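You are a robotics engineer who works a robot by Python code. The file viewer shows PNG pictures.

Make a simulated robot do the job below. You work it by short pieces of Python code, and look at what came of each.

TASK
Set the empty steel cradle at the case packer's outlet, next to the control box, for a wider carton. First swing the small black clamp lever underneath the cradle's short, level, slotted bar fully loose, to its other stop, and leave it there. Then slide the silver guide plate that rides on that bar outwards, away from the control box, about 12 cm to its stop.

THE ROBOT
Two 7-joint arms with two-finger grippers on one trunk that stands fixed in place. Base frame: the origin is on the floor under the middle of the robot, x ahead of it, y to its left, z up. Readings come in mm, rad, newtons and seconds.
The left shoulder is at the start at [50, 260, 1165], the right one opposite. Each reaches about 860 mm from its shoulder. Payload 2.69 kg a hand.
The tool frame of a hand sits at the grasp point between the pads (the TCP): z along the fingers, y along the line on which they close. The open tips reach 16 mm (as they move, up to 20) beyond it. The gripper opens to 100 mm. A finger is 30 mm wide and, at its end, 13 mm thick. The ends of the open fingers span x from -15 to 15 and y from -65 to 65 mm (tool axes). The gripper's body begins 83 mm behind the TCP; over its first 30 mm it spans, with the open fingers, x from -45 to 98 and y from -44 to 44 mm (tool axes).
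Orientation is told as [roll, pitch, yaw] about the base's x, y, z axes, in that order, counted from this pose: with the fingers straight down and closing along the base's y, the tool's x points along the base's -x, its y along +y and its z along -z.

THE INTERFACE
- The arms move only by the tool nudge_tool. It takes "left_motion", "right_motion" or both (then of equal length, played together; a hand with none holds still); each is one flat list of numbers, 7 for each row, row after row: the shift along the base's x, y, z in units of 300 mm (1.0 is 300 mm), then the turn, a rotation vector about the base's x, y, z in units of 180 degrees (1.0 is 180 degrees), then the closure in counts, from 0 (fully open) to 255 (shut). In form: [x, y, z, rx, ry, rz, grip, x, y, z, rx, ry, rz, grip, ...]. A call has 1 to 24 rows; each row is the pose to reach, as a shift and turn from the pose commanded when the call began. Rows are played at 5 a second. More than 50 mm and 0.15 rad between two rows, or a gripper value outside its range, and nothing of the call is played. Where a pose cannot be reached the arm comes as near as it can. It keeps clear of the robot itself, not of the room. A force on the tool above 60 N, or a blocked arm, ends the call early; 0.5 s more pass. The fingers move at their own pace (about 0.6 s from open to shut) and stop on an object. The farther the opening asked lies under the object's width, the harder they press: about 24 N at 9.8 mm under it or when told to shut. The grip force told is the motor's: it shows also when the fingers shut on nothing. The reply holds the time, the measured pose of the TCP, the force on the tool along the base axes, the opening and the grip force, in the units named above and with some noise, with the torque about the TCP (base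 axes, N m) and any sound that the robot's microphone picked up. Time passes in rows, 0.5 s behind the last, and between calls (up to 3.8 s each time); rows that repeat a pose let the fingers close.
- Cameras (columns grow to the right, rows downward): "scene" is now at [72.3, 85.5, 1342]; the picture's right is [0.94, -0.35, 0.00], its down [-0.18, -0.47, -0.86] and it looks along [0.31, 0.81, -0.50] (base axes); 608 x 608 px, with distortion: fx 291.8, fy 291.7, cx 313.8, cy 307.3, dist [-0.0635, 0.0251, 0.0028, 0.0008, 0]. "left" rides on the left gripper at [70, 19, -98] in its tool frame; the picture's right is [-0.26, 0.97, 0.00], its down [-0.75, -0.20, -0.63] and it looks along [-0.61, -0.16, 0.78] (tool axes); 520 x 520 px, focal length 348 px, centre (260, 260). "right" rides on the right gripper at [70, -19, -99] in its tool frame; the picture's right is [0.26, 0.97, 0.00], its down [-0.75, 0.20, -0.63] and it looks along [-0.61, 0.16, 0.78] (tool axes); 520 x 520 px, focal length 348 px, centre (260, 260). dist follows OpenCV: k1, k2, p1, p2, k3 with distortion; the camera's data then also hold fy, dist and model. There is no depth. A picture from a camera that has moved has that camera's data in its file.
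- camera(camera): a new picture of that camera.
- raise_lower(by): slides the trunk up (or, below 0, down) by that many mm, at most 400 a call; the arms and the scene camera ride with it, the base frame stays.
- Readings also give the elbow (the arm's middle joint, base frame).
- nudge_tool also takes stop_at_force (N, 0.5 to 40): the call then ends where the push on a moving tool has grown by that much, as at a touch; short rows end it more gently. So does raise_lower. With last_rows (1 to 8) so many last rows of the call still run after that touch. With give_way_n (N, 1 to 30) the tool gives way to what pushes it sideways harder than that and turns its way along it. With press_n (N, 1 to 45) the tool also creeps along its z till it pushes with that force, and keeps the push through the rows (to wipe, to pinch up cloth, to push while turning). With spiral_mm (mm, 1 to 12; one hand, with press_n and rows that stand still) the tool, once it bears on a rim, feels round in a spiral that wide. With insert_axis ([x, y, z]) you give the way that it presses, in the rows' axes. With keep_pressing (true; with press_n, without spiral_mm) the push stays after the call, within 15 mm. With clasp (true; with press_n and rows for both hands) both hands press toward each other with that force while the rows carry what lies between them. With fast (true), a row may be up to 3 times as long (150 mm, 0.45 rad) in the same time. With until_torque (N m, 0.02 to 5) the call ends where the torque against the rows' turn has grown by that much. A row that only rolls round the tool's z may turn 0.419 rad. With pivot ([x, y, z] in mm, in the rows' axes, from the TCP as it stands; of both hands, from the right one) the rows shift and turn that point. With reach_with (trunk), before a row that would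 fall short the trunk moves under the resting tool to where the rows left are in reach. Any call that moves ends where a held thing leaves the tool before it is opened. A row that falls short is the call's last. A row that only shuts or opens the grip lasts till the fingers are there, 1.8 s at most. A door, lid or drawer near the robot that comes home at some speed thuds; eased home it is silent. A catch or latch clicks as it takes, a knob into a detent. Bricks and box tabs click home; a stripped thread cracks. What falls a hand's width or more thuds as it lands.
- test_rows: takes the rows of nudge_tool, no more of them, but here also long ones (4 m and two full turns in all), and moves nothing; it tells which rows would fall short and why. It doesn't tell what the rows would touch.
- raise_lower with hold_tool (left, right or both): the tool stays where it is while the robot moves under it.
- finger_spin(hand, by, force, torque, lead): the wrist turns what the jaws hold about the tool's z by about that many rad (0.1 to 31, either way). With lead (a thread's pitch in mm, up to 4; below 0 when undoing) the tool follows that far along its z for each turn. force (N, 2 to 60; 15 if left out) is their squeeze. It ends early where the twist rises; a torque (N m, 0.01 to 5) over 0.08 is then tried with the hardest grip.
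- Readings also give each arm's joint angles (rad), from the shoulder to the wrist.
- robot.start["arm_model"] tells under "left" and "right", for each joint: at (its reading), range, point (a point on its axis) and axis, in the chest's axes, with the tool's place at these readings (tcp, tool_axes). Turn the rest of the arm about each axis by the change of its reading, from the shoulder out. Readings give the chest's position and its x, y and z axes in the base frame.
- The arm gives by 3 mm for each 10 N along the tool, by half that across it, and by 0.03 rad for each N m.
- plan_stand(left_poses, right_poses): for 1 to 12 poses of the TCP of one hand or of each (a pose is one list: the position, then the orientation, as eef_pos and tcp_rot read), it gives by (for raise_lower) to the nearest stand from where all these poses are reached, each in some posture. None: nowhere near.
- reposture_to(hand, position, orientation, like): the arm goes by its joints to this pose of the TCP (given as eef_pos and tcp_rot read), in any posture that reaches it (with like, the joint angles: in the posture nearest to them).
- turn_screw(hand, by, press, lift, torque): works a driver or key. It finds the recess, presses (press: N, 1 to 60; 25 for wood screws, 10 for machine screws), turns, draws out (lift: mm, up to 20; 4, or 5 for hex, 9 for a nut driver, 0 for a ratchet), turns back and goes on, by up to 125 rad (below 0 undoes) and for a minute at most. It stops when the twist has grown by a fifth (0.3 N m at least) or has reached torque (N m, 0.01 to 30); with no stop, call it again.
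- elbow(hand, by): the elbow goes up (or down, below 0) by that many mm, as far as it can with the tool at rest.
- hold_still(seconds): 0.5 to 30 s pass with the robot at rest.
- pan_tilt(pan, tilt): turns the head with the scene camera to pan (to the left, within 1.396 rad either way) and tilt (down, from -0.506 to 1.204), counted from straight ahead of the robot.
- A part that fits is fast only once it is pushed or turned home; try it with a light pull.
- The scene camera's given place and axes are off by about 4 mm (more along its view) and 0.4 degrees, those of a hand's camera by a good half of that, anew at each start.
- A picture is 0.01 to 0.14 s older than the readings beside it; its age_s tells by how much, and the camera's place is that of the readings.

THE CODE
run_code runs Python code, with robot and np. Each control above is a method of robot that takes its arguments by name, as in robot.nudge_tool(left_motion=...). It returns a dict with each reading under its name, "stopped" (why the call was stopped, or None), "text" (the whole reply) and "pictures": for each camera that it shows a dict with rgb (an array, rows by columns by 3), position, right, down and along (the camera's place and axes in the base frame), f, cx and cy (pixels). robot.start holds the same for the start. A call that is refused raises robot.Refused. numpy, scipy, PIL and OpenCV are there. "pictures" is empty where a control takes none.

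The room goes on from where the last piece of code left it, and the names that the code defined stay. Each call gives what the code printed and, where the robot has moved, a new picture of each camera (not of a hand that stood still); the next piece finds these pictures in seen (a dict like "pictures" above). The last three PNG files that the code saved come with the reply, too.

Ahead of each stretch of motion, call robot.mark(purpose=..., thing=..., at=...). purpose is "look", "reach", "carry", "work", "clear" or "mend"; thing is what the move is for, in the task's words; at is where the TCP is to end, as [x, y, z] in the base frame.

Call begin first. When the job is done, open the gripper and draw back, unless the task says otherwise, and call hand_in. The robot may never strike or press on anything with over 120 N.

Request:
begin()

```text
The code runs in /workdir/runs/start0.
t: 0.0
left_eef_pos: [521.0, 261.0, 1141.7]
left_tcp_rot: [0.001, 0.0, 0.003]
left_wrist_force: [-0.5, -1.3, 0.6]
left_moment: [0.02, 0.01, -0.05]
left_finger_gap: 100.3
left_grip_force: 0.0
left_joint angles: [1.855, 0.73, -1.447, 1.492, -1.374, 1.895, -2.332]
left_elbow: [300.7, 464.1, 1239.2]
right_eef_pos: [377.4, 1.9, 1345.3]
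right_tcp_rot: [0.001, 0.0, 0.003]
right_wrist_force: [-0.2, -0.1, 1.7]
right_moment: [0.01, 0.02, 0.01]
right_finger_gap: 100.0
right_grip_force: 0.1
right_joint angles: [2.365, 0.077, -1.449, 1.14, 2.278, -2.011, 1.278]
right_elbow: [280.3, -266.0, 1406.5]
trunk travel left (down, up): [-223.0, 99.0]
chest position: [0.5, -0.3, 1165.8]
chest axes: [[1.0, 0.0004, 0.0], [-0.0004, 1.0, 0.0], [0.0, 0.0, 1.0]]
head pan, tilt: [1.21, 0.527]
at 0 s; pictures: scene, right, left
```

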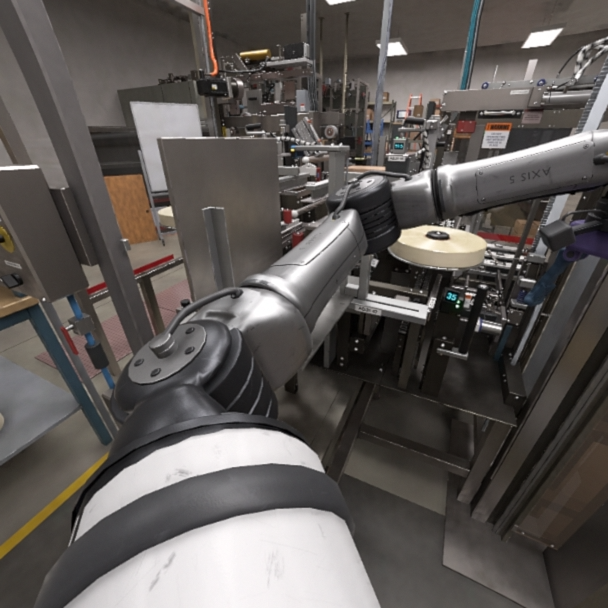

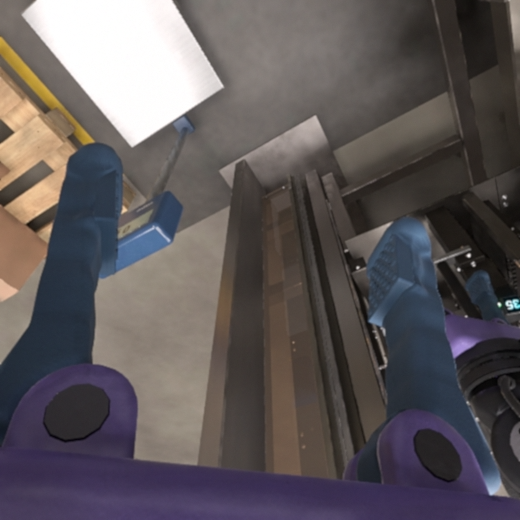

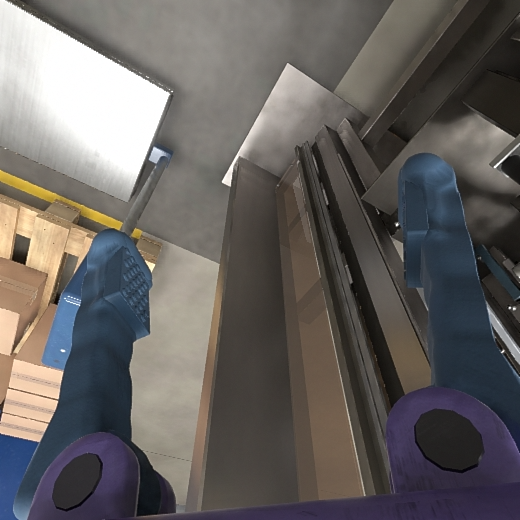

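```python
import json, cv2
from PIL import Image
print({k:v for k,v in robot.start.items() if k not in('pictures','text')})
def save(pic,name,box=None,s=3):
    im=pic['rgb']
    if box: im=im[box[1]:box[3],box[0]:box[2]]
    Image.fromarray(im).resize((int(im.shape[1]*s),int(im.shape[0]*s)),Image.LANCZOS).save(name)
p=robot.start['pictures']['scene']
print({k:v for k,v in p.items() if k!='rgb'})
save(p,'a.png',None,2)
save(p,'b.png',(280,200,520,420),5)
```

```text
{'stopped': None, 't': 0.0, 'left_eef_pos': [521.0, 261.0, 1141.7], 'left_tcp_rot': [0.001, 0.0, 0.003], 'left_wrist_force': [-0.5, -1.3, 0.6], 'left_moment': [0.02, 0.01, -0.05], 'left_finger_gap': 100.3, 'left_grip_force': 0.0, 'left_joint angles': [1.855, 0.73, -1.447, 1.492, -1.374, 1.895, -2.332], 'left_elbow': [300.7, 464.1, 1239.2], 'right_eef_pos': [377.4, 1.9, 1345.3], 'right_tcp_rot': [0.001, 0.0, 0.003], 'right_wrist_force': [-0.2, -0.1, 1.7], 'right_moment': [0.01, 0.02, 0.01], 'right_finger_gap': 100.0, 'right_grip_force': 0.1, 'right_joint angles': [2.365, 0.077, -1.449, 1.14, 2.278, -2.011, 1.278], 'right_elbow': [280.3, -266.0, 1406.5], 'trunk travel left (down, up)': [-223.0, 99.0], 'chest position': [0.5, -0.3, 1165.8], 'chest axes': [[1.0, 0.0004, 0.0], [-0.0004, 1.0, 0.0], [0.0, 0.0, 1.0]], 'head pan, tilt': [1.21, 0.527], 'arm_model': {'left': {'at': [1.85546, 0.73025, -1.44758, 1.49295, -1.37427, 1.89543, -2.33193], 'range': [[-1.15192, 2.96706], [-0.40143, 2.56563], [-2.56563, 2.56563], [0.03491, 2.51327], [-2.86234, 2.86234], [-2.00713, 2.00713], [-3.00197, 3.00197]], 'point': [[50.0, 191.4, 0.0], [50.0, 260.0, 0.0], [120.8, 326.0, 20.7], [298.0, 465.3, 75.1], [378.3, 409.6, 111.5], [520.8, 260.5, 181.0], [520.8, 260.5, 126.0]], 'axis': [[0.0, -1.0, 0.0], [-0.2809, 0.0, 0.9597], [-0.715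, -0.667, -0.2093], [0.3574, -0.0915, -0.9294], [-0.6546, 0.6853, -0.3192], [0.7231, 0.6908, 0.0], [-0.0002, 0.0002, 1.0]], 'slides': [False, False, False, False, False, False, False], 'tcp': [520.8, 260.5, -24.0], 'tool_axes': [[-1.0, -0.0014, -0.0002], [-0.0014, 1.0, -0.0002], [0.0002, -0.0002, -1.0]]}, 'right': {'at': [2.3651, 0.07697, -1.44793, 1.13883, 2.27678, -2.00992, 1.27688], 'range': [[-1.15192, 2.96706], [-0.40143, 2.56563], [-2.56563, 2.56563], [0.03491, 2.51327], [-2.86234, 2.86234], [-2.00713, 2.00713], [-3.00197, 3.00197]], 'point': [[50.0, -191.4, 0.0], [50.0, -260.0, 0.0], [119.2, -267.6, 70.4], [279.9, -265.6, 237.5], [319.6, -186.5, 292.8], [376.6, 2.0, 385.3], [376.6, 2.0, 330.3]], 'axis': [[0.0, -1.0, 0.0], [0.7134, 0.0, -0.7007], [0.6987, -0.0769, 0.7113], [-0.7146, -0.1222, 0.6887], [0.2616, 0.8665, 0.4252], [0.9573, -0.289, 0.0], [0.0, 0.0, -1.0]], 'slides': [False, False, False, False, False, False, False], 'tcp': [376.6, 2.0, 180.3], 'tool_axes': [[-1.0, -0.0006, 0.0], [-0.0006, 1.0, 0.0], [0.0, 0.0, -1.0]]}}}
{'position': array([  72.3,   85.5, 1342. ]), 'right': array([ 0.9353, -0.3538,  0.    ]), 'down': array([-0.1782, -0.4712, -0.8638]), 'along': array([ 0.3056,  0.808 , -0.5038]), 'f': 291.8, 'cx': 313.8, 'cy': 307.3, 'fy': 291.7, 'dist': array([-0.0635,  0.0251,  0.0028,  0.0008,  0.    ]), 'model': 'radial', 'age_s': 0.119}
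at 0 s; pictures: a.png, b.png
```

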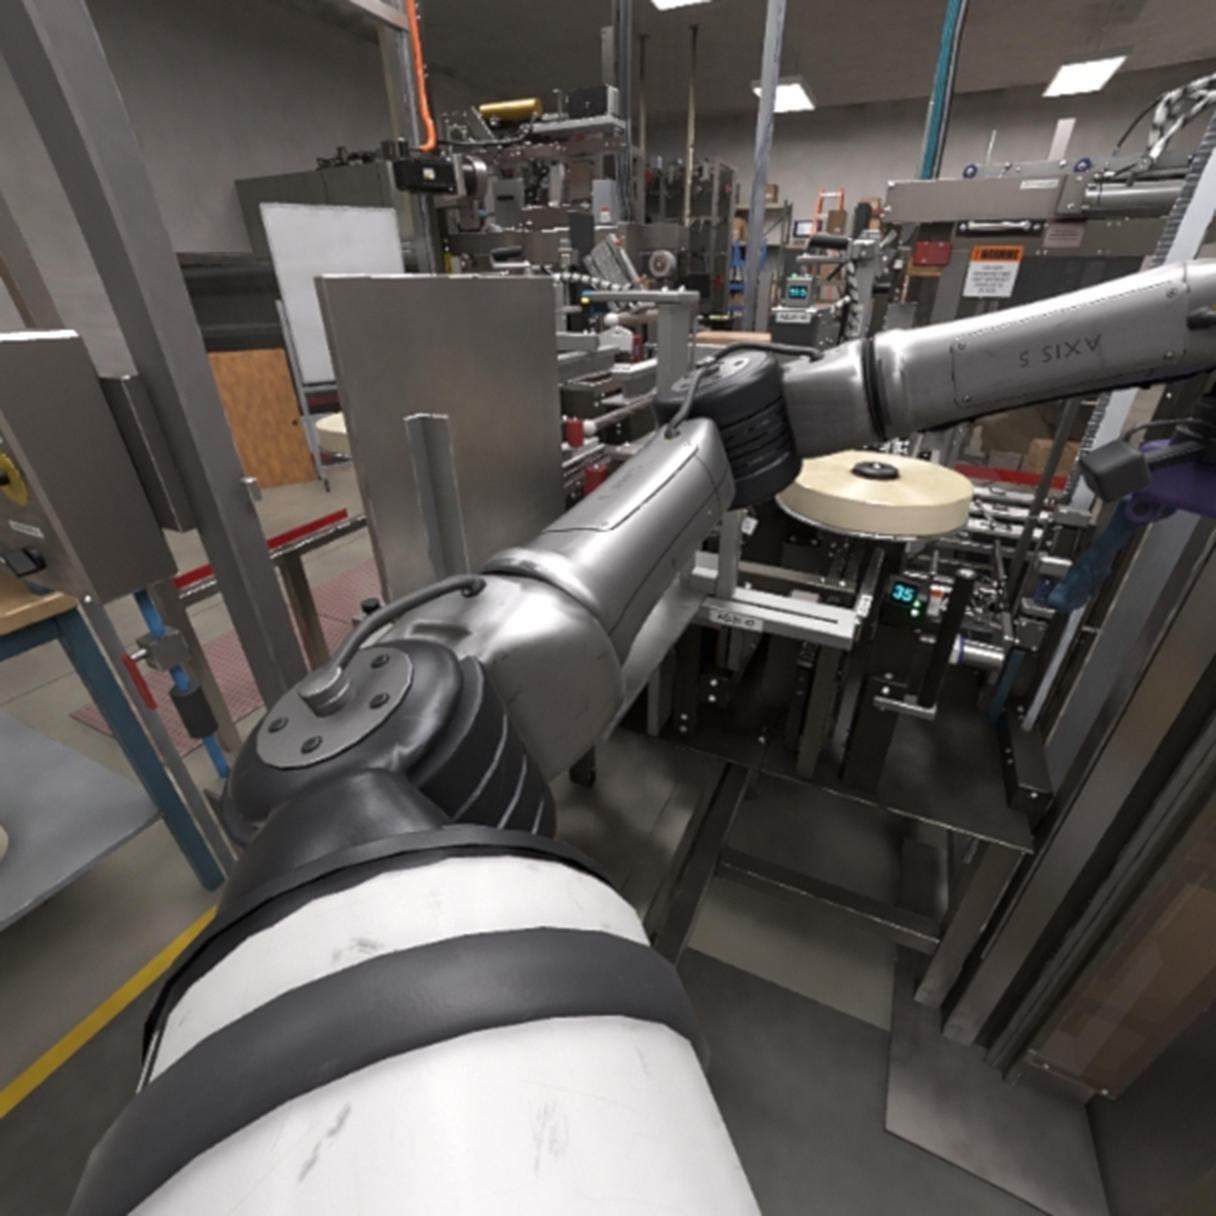

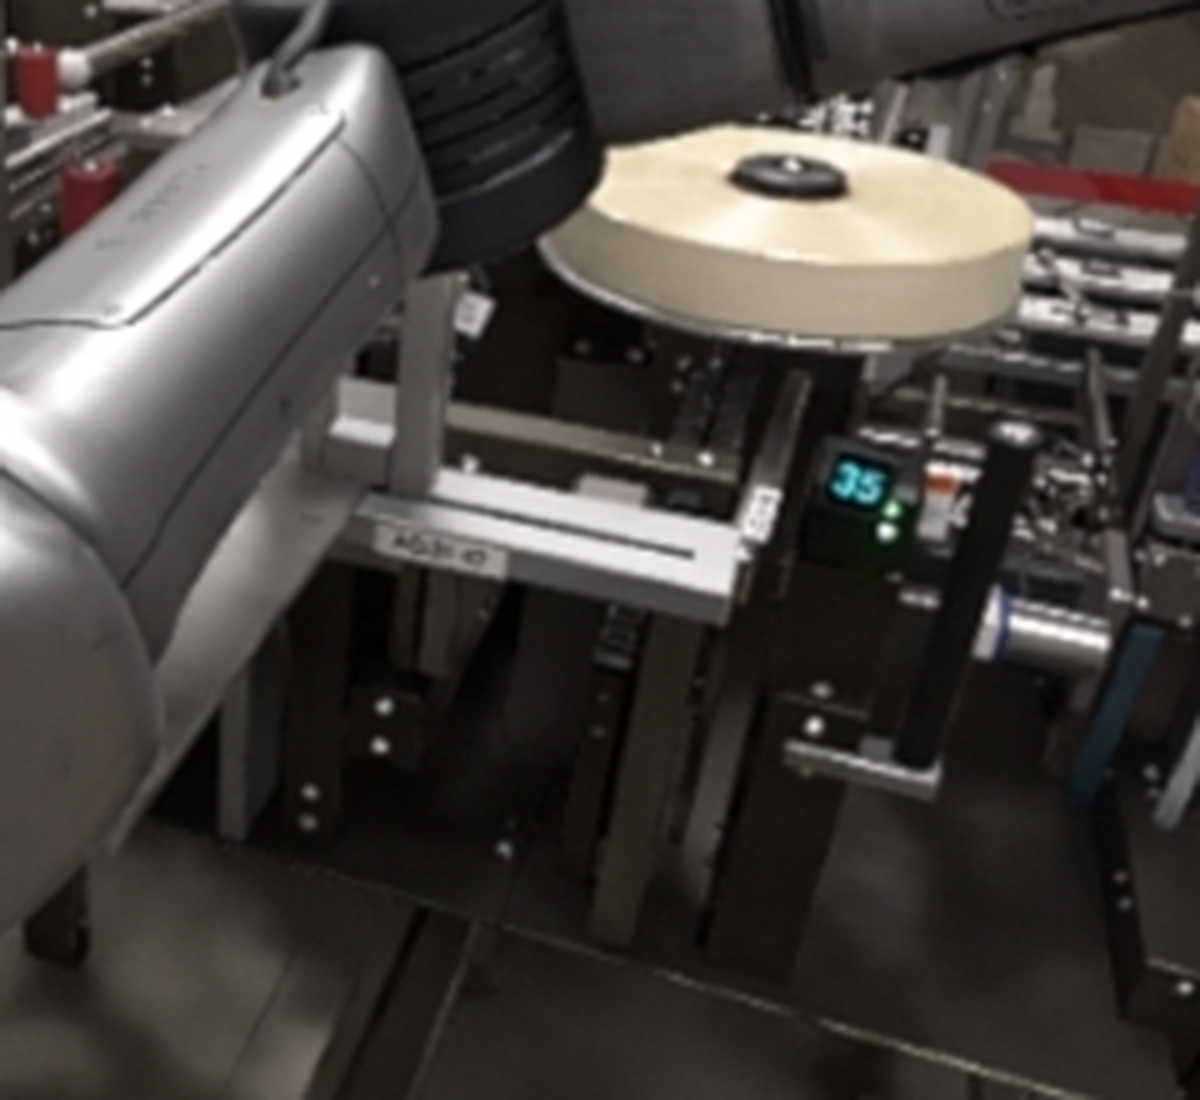

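```python
from scipy.spatial.transform import Rotation as Rot
np.set_printoptions(precision=3,suppress=True,linewidth=150)
def Kof(p): return np.array([[p['f'],0,p['cx']],[0,p.get('fy',p['f']),p['cy']],[0,0,1.]])
def Dof(p): return np.array(p['dist'],float) if p.get('dist') is not None else np.zeros(5)
def Rof(p): return np.array([p['right'],p['down'],p['along']],float)
def ray(p,u,v):
    n=cv2.undistortPointsIter(np.array([[[u,v]]],float),Kof(p),Dof(p),None,None,(3,50,1e-9))[0,0]
    d=Rof(p).T@np.array([n[0],n[1],1]); return np.array(p['position'],float),d/np.linalg.norm(d)
def atz(p,u,v,z):
    o,d=ray(p,u,v); return o+d*(z-o[2])/d[2]
def proj(p,X):
    X=np.atleast_2d(np.array(X,float)); c=(X-p['position'])@Rof(p).T
    return cv2.projectPoints(c,np.zeros(3),np.zeros(3),Kof(p),Dof(p))[0][:,0]
def tri(*obs):
    A=np.zeros((3,3));b=np.zeros(3);rs=[]
    for p,u,v in obs:
        o,d=ray(p,u,v);M=np.eye(3)-np.outer(d,d);A+=M;b+=M@o;rs.append((o,M))
    X=np.linalg.solve(A,b); return X,[round(float(np.linalg.norm(M@(X-o))),1) for o,M in rs]
S0=robot.start['pictures']['scene'];L0=robot.start['pictures']['left'];R0=robot.start['pictures']['right']
for z in (800,900,1000):
    print(z,[atz(S0,u,v,z) for u,v in [(352,300),(426,318),(428,305),(419,310.5),(302,370),(451,296)]])
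print('floor',[atz(S0,u,v,0) for u,v in [(443,563),(449,477),(550,607),(290,392),(105,443)]])
save(R0,'a.png',(380,180,520,400),5)
save(S0,'b.png',(140,110,380,400),4)
```

```text
800 [array([558.667, 955.039, 800.   ]), array([742.067, 747.234, 800.   ]), array([810.432, 819.36 , 800.   ]), array([751.905, 798.112, 800.   ]), array([252.512, 652.051, 800.   ]), array([947.548, 845.784, 800.   ])]
900 [array([468.931, 794.608, 900.   ]), array([618.494, 625.143, 900.   ]), array([674.245, 683.961, 900.   ]), array([626.516, 666.634, 900.   ]), array([219.263, 547.522, 900.   ]), array([786.063, 705.511, 900.   ])]
1000 [array([ 379.196,  634.176, 1000.   ]), array([ 494.92 ,  503.052, 1000.   ]), array([ 538.059,  548.563, 1000.   ]), array([ 501.128,  535.156, 1000.   ]), array([ 186.013,  442.992, 1000.   ]), array([ 624.578,  565.237, 1000.   ])]
floor [array([670.072, 316.029,   0.   ]), array([920.898, 560.383,   0.   ]), array([923.304, 104.379,   0.   ]), array([ 386.772, 1328.565,    0.   ]), array([-618.517, 1320.865,    0.   ])]
at 0 s; pictures: a.png, b.png
```

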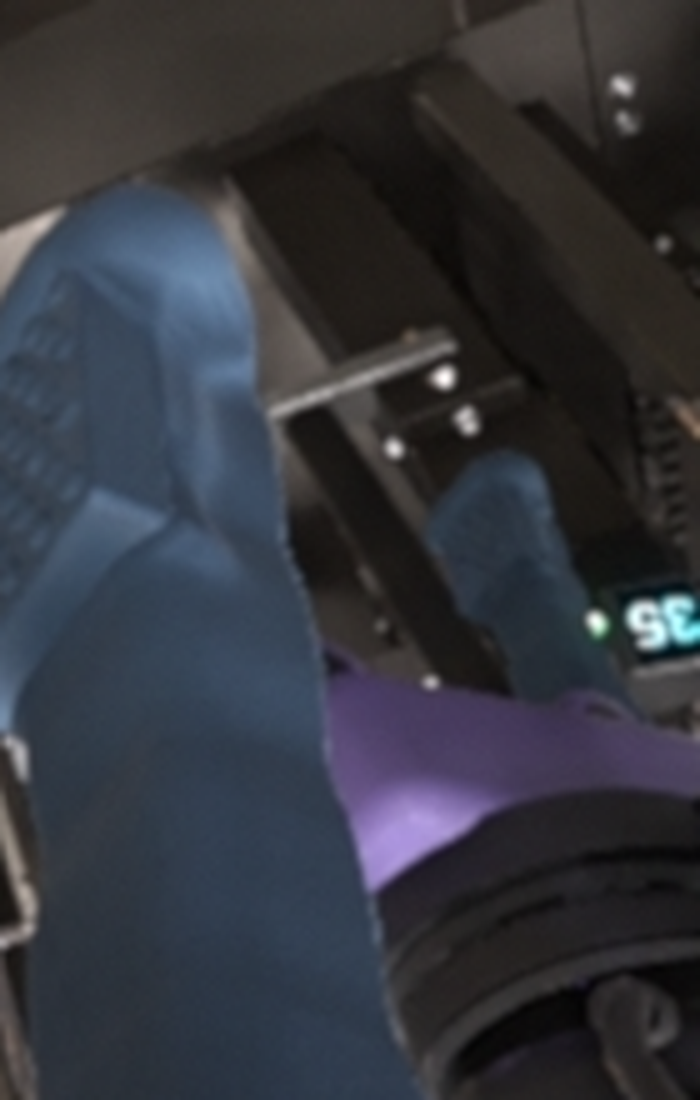

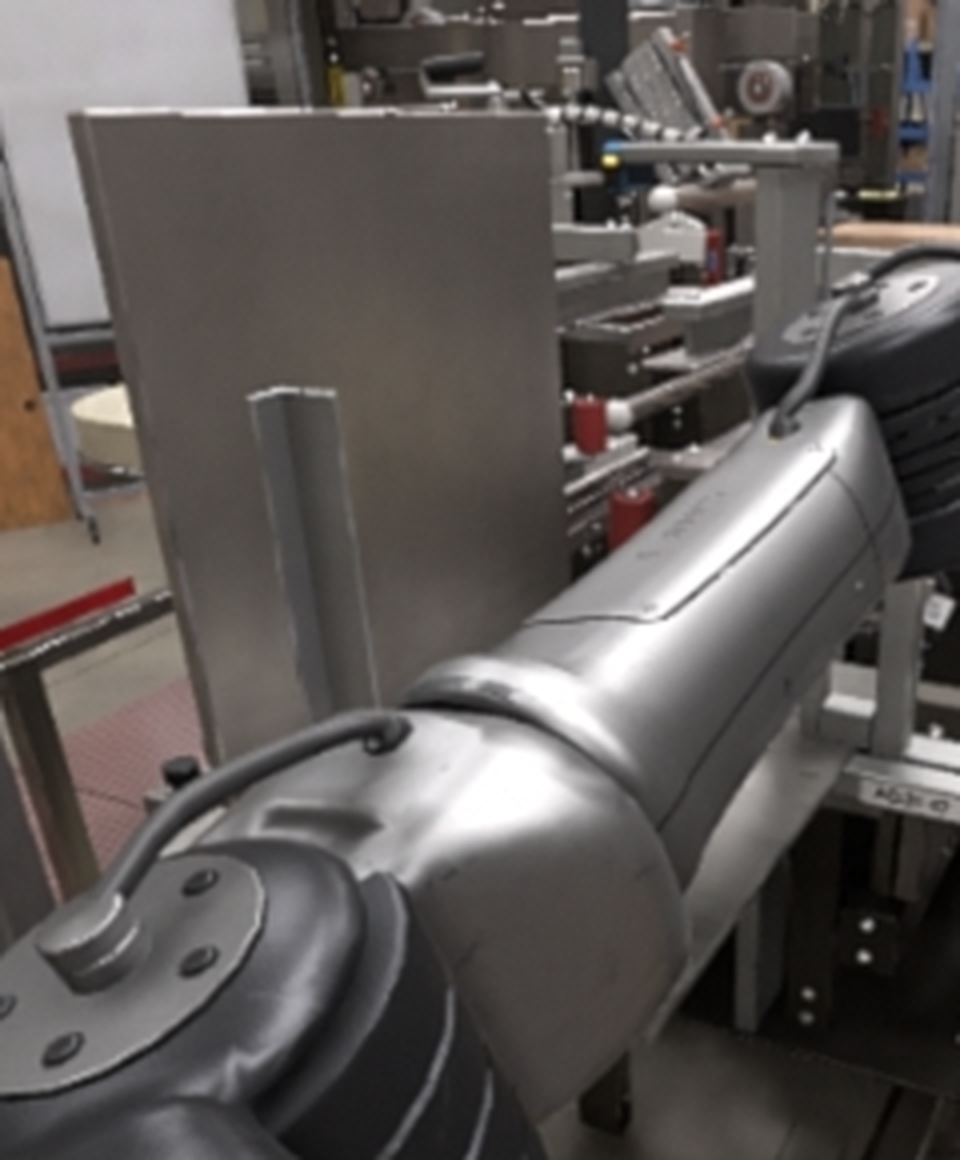

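```python
print('5 of 35',tri((S0,280+870/5,200+485/5),(R0,380+645/5,180+625/5)))
print('bolt',tri((S0,280+814/5,200+724/5),(R0,380+443/5,180+377/5)))
print('bolt',tri((S0,280+822/5,200+689/5),(R0,380+467/5,180+420/5)))
print('barend',tri((S0,280+787/5,200+750/5),(R0,380+452/5,180+340/5)))
print('floor plate corner',tri((S0,443,563),(R0,316,116),(L0,288,63)))
```

```text
5 of 35 (array([654.853, 578.326, 980.518]), [4.1, 4.1])
bolt (array([656.965, 573.581, 825.189]), [4.6, 4.6])
bolt (array([665.836, 582.683, 842.262]), [4.0, 4.0])
barend (array([647.401, 580.157, 805.836]), [3.1, 3.1])
floor plate corner (array([669.254, 312.468,  -0.829]), [3.7, 6.9, 6.1])
at 0 s; pictures: none, as the robot has not moved
```

```python
def shot(cam,n=6):
    ps=[robot.camera(camera=cam)['pictures'][cam] for _ in range(n)]
    p=dict(ps[-1]); p['rgb']=np.mean([q['rgb'].astype(float) for q in ps],0).round().astype(np.uint8); return p
def save(pic,name,box=None,s=3,g=1.0,rot=False):
    im=pic['rgb']
    if box: im=im[box[1]:box[3],box[0]:box[2]]
    im=(255*(im/255.)**g).astype(np.uint8)
    I=Image.fromarray(im).resize((int(im.shape[1]*s),int(im.shape[0]*s)),Image.BICUBIC)
    if rot: I=I.rotate(180)
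    I.save(name)
S0=shot('scene')
save(S0,'a.png',(300,260,440,380),8,0.55)
r=robot.test_rows(left_motion=[-0.1,0.3,-0.3,0,0,0.4,0])
print(r)
```

```text
{'stopped': None, 'text': 'every row is in reach', 'every row is in reach': '', 'pictures': {}}
at 0 s; pictures: scene, a.png
```

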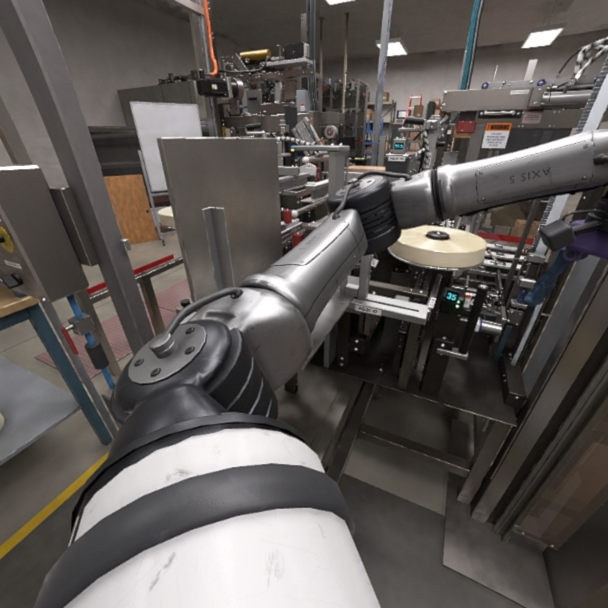

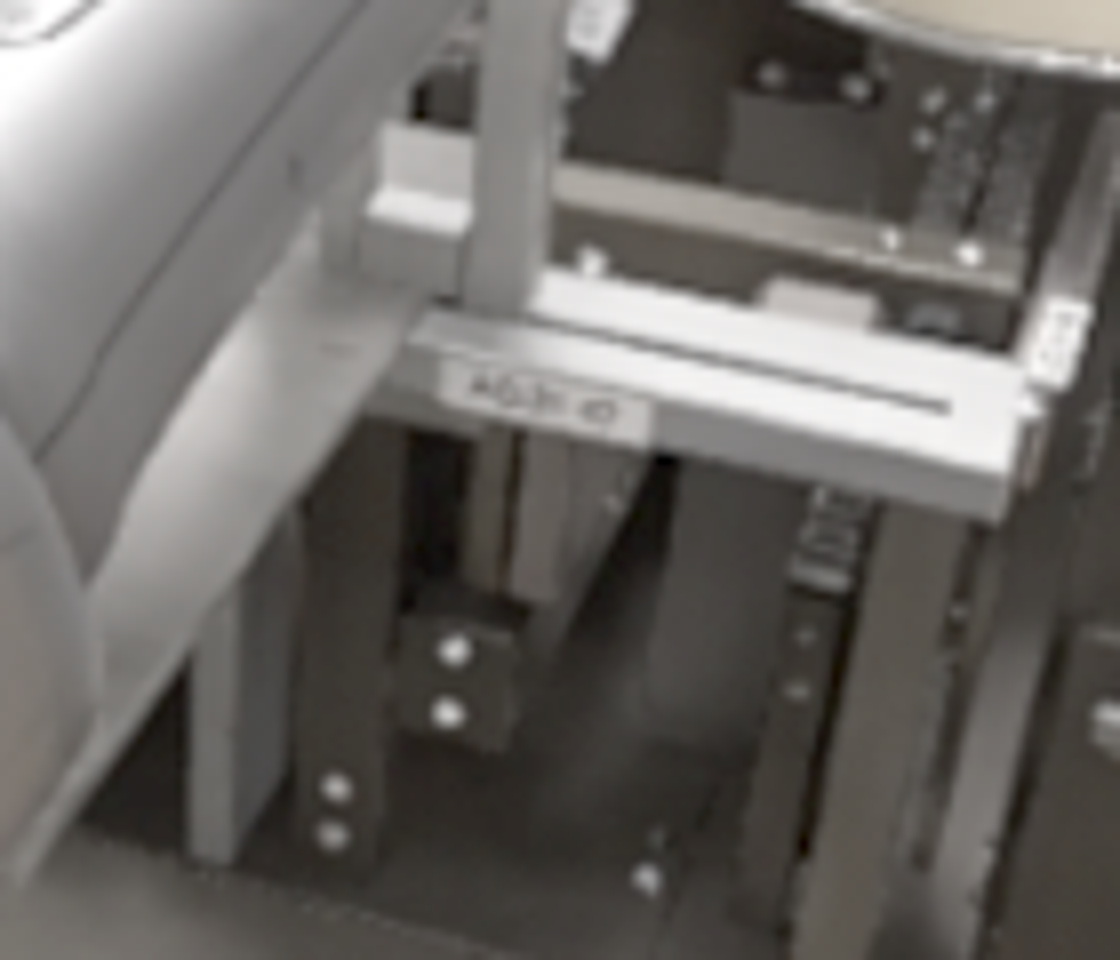

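```python
from scipy.optimize import least_squares
AM=robot.start['arm_model']['left']
B0=np.diag([-1.,1,-1])
def Rrpy(r,p,y): return Rot.from_euler('xyz',[r,p,y]).as_matrix()@B0
def rpy(R): return Rot.from_matrix(R@B0).as_euler('xyz')
def fk(q,chest=(0.5,-0.3,1165.8)):
    R=np.eye(3);t=np.zeros(3);pts=[]
    for i in range(7):
        a=np.array(AM['axis'][i]);p=np.array(AM['point'][i]);pts.append(R@p+t+chest)
        Ri=Rot.from_rotvec(a/np.linalg.norm(a)*(q[i]-AM['at'][i])).as_matrix()
        t=t+R@(p-Ri@p);R=R@Ri
    return R@np.array(AM['tcp'])+t+chest,R@np.array(AM['tool_axes']).T,np.array(pts)
lo,hi=np.array(AM['range']).T
def ik(P,R,q0,chest=(0.5,-0.3,1165.8),elb=None):
    def f(q):
        p,r,pts=fk(q,chest)
        e=[p-P,200*Rot.from_matrix(r@R.T).as_rotvec(),1.0*(q-q0)]
        if elb is not None: e.append(0.05*(pts[3]-elb))
        return np.concatenate(e)
    s=least_squares(f,np.clip(q0,lo+1e-3,hi-1e-3),bounds=(lo,hi)); return s.x,np.linalg.norm(s.fun[:6])
cmdP=np.array([521.0,261.0,1141.7]);cmdR=Rrpy(0,0,0.002);cmdG=0
def path(wps,vmax=40,wmax=0.13,grip=None,n=None):
    # wps: list of (P,R); smooth timing along the polyline
    Ps=[cmdP]+[np.array(w[0],float) for w in wps];Rs=[cmdR]+[w[1] for w in wps]
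    L=[max(np.linalg.norm(Ps[i+1]-Ps[i])/vmax,Rot.from_matrix(Rs[i+1]@Rs[i].T).magnitude()/wmax,1e-6) for i in range(len(wps))]
    c=np.r_[0,np.cumsum(L)]
    if n is None: n=int(np.ceil(c[-1]))+2
    v=np.ones(n)
    if n>=4: v[0]=v[-1]=1/3;v[1]=v[-2]=2/3
    s=np.cumsum(v)/v.sum()*c[-1];out=[]
    for k,x in enumerate(s):
        i=min(np.searchsorted(c,x-1e-9)-1,len(wps)-1);f=(x-c[i])/L[i]
        out.append((Ps[i]+f*(Ps[i+1]-Ps[i]),Rot.from_rotvec(f*Rot.from_matrix(Rs[i+1]@Rs[i].T).as_rotvec()).as_matrix()@Rs[i],cmdG if grip is None else cmdG+(grip-cmdG)*min(1,(k+1)/max(1,0.7*n))))
    return out
def rows(ps):
    o=[]
    for P,R,g in ps: o+=list((P-cmdP)/300)+list(Rot.from_matrix(R@cmdR.T).as_rotvec()/np.pi)+[float(round(g))]
    return [float(x) for x in o]
def show(r):
    for k in r:
        if k.startswith('left') or k in('stopped','chest position','t') or 'sound' in k: print(k,r[k])
def play(ps,**kw):
    global cmdP,cmdR,cmdG,last
    last=robot.nudge_tool(left_motion=rows(ps),**kw)
    if last['stopped'] is None: cmdP,cmdR,cmdG=ps[-1]
    else: cmdP=np.array(last['left_eef_pos']);cmdR=Rrpy(*last['left_tcp_rot']);cmdG=ps[-1][2]
    print('\n'.join(l for l in last['text'].split('\n') if not l.startswith('right')));return last
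def sim(ps,q,chest=(0.5,-0.3,1165.8)):
    for P,R,g in ps:
        q,e=ik(P,R,np.array(q),chest);pts=fk(q,chest)[2];print(P.round(),'q',q.round(2),'elb',pts[3].round(),'wr',pts[5].round(),round(e,1))
d=np.radians
ps=path([((445,405,970),Rrpy(0,d(-50),d(112)))])
sim(ps,robot.start['left_joint angles'])
print(robot.test_rows(left_motion=rows(ps))['text'])
```

```text
[ 519.  264. 1138.] q [ 1.86  0.74 -1.46  1.52 -1.39  1.89 -2.29] elb [ 296.  468. 1240.] wr [ 517.  260. 1343.] 0.0
[ 516.  270. 1131.] q [ 1.86  0.76 -1.47  1.56 -1.42  1.88 -2.2 ] elb [ 292.  473. 1239.] wr [ 510.  259. 1336.] 0.0
[ 512.  279. 1120.] q [ 1.86  0.79 -1.5   1.63 -1.47  1.88 -2.07] elb [ 287.  480. 1237.] wr [ 500.  256. 1324.] 0.0
[ 507.  288. 1110.] q [ 1.86  0.81 -1.53  1.68 -1.52  1.88 -1.94] elb [ 283.  484. 1235.] wr [ 491.  253. 1311.] 0.0
[ 502.  297. 1099.] q [ 1.85  0.82 -1.55  1.73 -1.57  1.89 -1.81] elb [ 280.  488. 1233.] wr [ 484.  249. 1297.] 0.0
[ 497.  306. 1088.] q [ 1.85  0.83 -1.58  1.77 -1.61  1.9  -1.69] elb [ 278.  491. 1230.] wr [ 478.  246. 1283.] 0.0
[ 492.  315. 1077.] q [ 1.84  0.84 -1.61  1.8  -1.66  1.92 -1.56] elb [ 277.  492. 1227.] wr [ 474.  242. 1268.] 0.0
[ 488.  324. 1067.] q [ 1.83  0.84 -1.64  1.82 -1.7   1.95 -1.43] elb [ 277.  493. 1224.] wr [ 472.  239. 1253.] 0.0
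[ 483.  333. 1056.] q [ 1.81  0.84 -1.67  1.84 -1.74  1.97 -1.3 ] elb [ 278.  493. 1220.] wr [ 470.  237. 1237.] 0.0
[ 478.  342. 1045.] q [ 1.8   0.84 -1.7   1.84 -1.77  2.   -1.18] elb [ 280.  493. 1216.] wr [ 471.  235. 1220.] 0.0
[ 474.  351. 1034.] q [ 1.81  0.84 -1.77  1.85 -1.77  2.01 -1.05] elb [ 281.  491. 1219.] wr [ 473.  235. 1203.] 0.0
[ 469.  360. 1024.] q [ 1.83  0.82 -1.84  1.84 -1.77  2.01 -0.92] elb [ 282.  489. 1222.] wr [ 476.  235. 1186.] 0.0
[ 464.  369. 1013.] q [ 1.85  0.81 -1.92  1.82 -1.76  2.01 -0.8 ] elb [ 285.  486. 1225.] wr [ 480.  237. 1169.] 0.0
[ 459.  378. 1002.] q [ 1.85  0.79 -1.98  1.8  -1.75  2.01 -0.67] elb [ 287.  482. 1226.] wr [ 485.  241. 1152.] 0.0
[454. 387. 991.] q [ 1.86  0.78 -2.04  1.78 -1.73  2.01 -0.55] elb [ 291.  479. 1227.] wr [ 491.  245. 1135.] 0.0
[450. 396. 981.] q [ 1.85  0.76 -2.09  1.74 -1.71  2.01 -0.44] elb [ 294.  475. 1225.] wr [ 497.  252. 1118.] 0.0
[447. 402. 974.] q [ 1.84  0.76 -2.12  1.72 -1.69  2.01 -0.36] elb [ 296.  473. 1224.] wr [ 502.  257. 1107.] 0.0
[445. 405. 970.] q [ 1.84  0.75 -2.14  1.71 -1.68  2.01 -0.33] elb [ 297.  473. 1222.] wr [ 504.  259. 1102.] 0.0
every row is in reach
at 0 s; pictures: scene
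```

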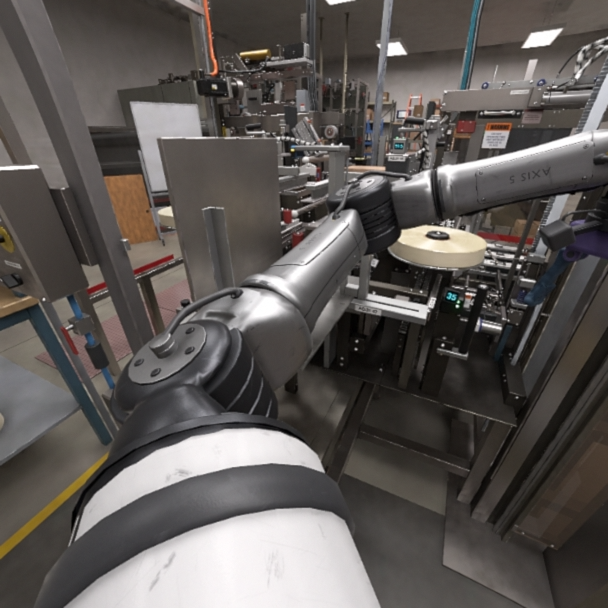

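```python
robot.mark(purpose="reach",thing="small black clamp lever",at=[445,420,935])
ps=path([((445,420,935),Rrpy(0,d(-52),d(108)))])
print(robot.test_rows(left_motion=rows(ps))['text'])
play(ps)
L1=shot('left');S1=shot('scene')
save(L1,'a.png',None,2.2,0.7,True)
```

```text
every row is in reach
t: 4.0
left_eef_pos: [445.9, 418.5, 935.4]
left_tcp_rot: [-0.002, -0.916, 1.891]
left_wrist_force: [-0.3, 0.0, -0.1]
left_moment: [0.02, 0.01, 0.01]
left_finger_gap: 100.3
left_grip_force: 0.0
left_joint angles: [1.763, 0.752, -2.162, 1.696, -1.796, 1.962, -0.358]
left_elbow: [299.9, 475.7, 1204.0]
left joints allow a turn about the tool's z of: [2.618, -3.316]
the left upper arm leant on something, up to 10 N
trunk travel left (down, up): [-223.0, 99.0]
chest position: [-0.0, -3.0, 1166.5]
chest axes: [[1.0, 0.0, 0.0003], [0.0, 1.0, 0.0019], [-0.0003, -0.0019, 1.0]]
head pan, tilt: [1.21, 0.527]
at 4 s; pictures: scene, left, a.png
```

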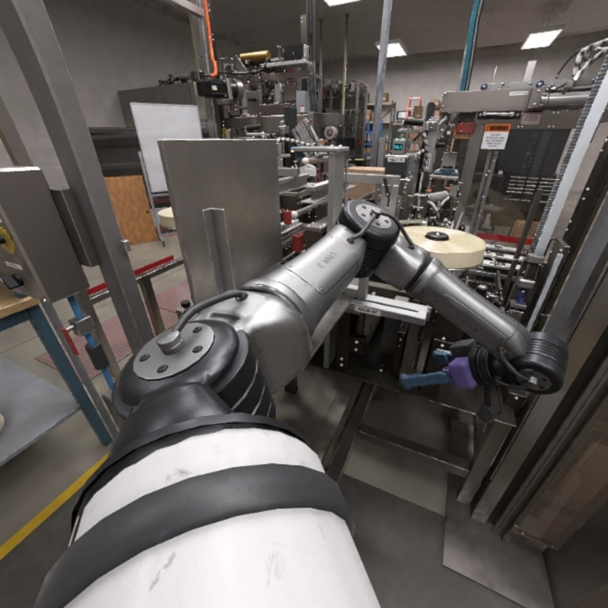

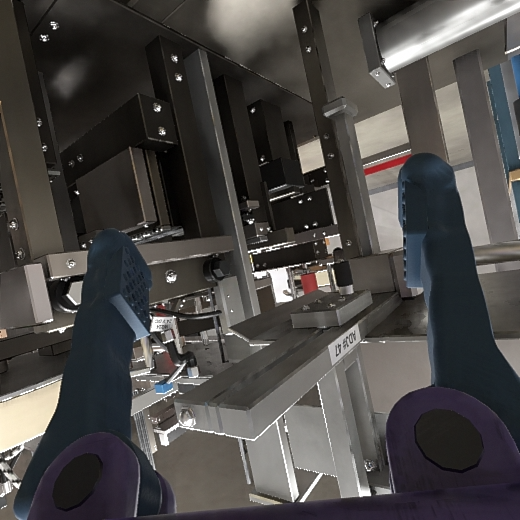

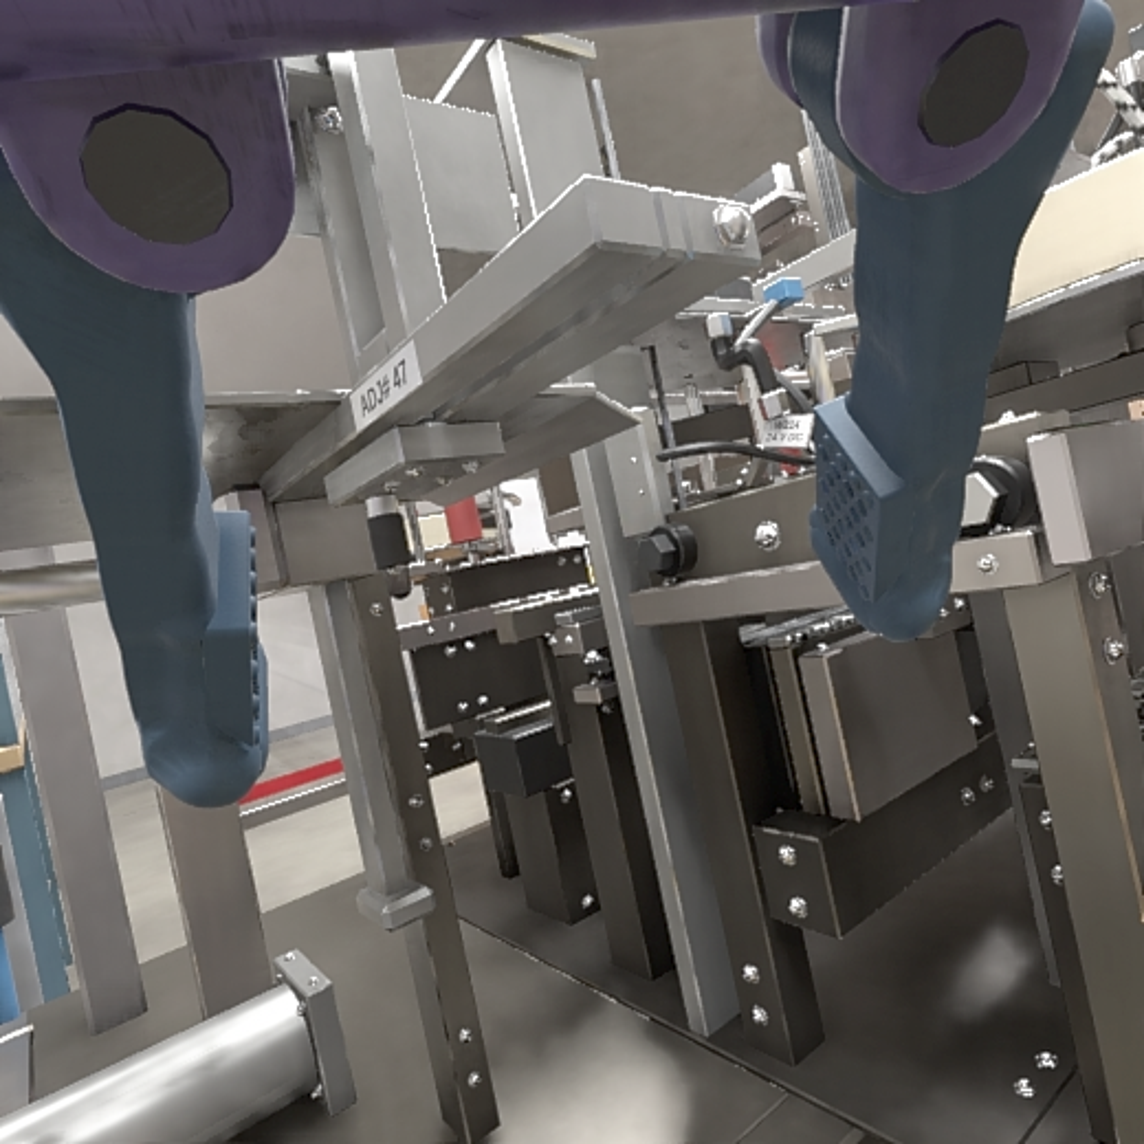

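```python
def Lr(x,y,s=2.2): return (519.5-(x+.5)/s+0.0,519.5-(y+.5)/s+0.0)
def Sc(x,y,x0=300,y0=260,s=8): return (x0+(x+.5)/s-.5,y0+(y+.5)/s-.5)
print('end near top',tri((S0,*Sc(1008,472)),(L1,*Lr(586,176))))
print('end near bot',tri((S0,*Sc(1000,520)),(L1,*Lr(600,246))))
print('end far top',tri((S0,*Sc(1022,358)),(L1,*Lr(752,204))))
print('label top R',tri((S0,*Sc(655,398)),(L1,*Lr(413,340))))
print('label top L',tri((S0,*Sc(441,360)),(L1,*Lr(350,395))))
print('label bot R',tri((S0,*Sc(650,449)),(L1,*Lr(422,384))))
print({k:v for k,v in L1.items() if k!='rgb'})
save(L1,'a.png',(270,220,420,370),8,0.6,True)
save(L1,'b.png',(220,330,420,520),6,0.9,True)
save(S1,'c.png',(270,120,450,340),5,0.8)
```

```text
end near top (array([ 460.038,  469.289, 1026.528]), [0.1, 0.1])
end near bot (array([ 460.476,  469.524, 1011.177]), [0.7, 0.7])
end far top (array([ 500.661,  513.204, 1028.49 ]), [0.5, 0.5])
label top R (array([ 394.756,  533.502, 1025.055]), [1.4, 1.4])
label top L (array([ 352.921,  573.906, 1024.541]), [0.2, 0.2])
label bot R (array([ 394.821,  532.314, 1010.028]), [1.0, 1.0])
{'position': array([465.4, 297.8, 939.5]), 'right': array([-0.967, -0.153,  0.203]), 'down': array([0.202, 0.023, 0.979]), 'along': array([-0.155,  0.988,  0.009]), 'f': 347.8, 'cx': 260.0, 'cy': 260.0, 'age_s': 0.098}
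at 4 s; pictures: a.png, b.png, c.png
```

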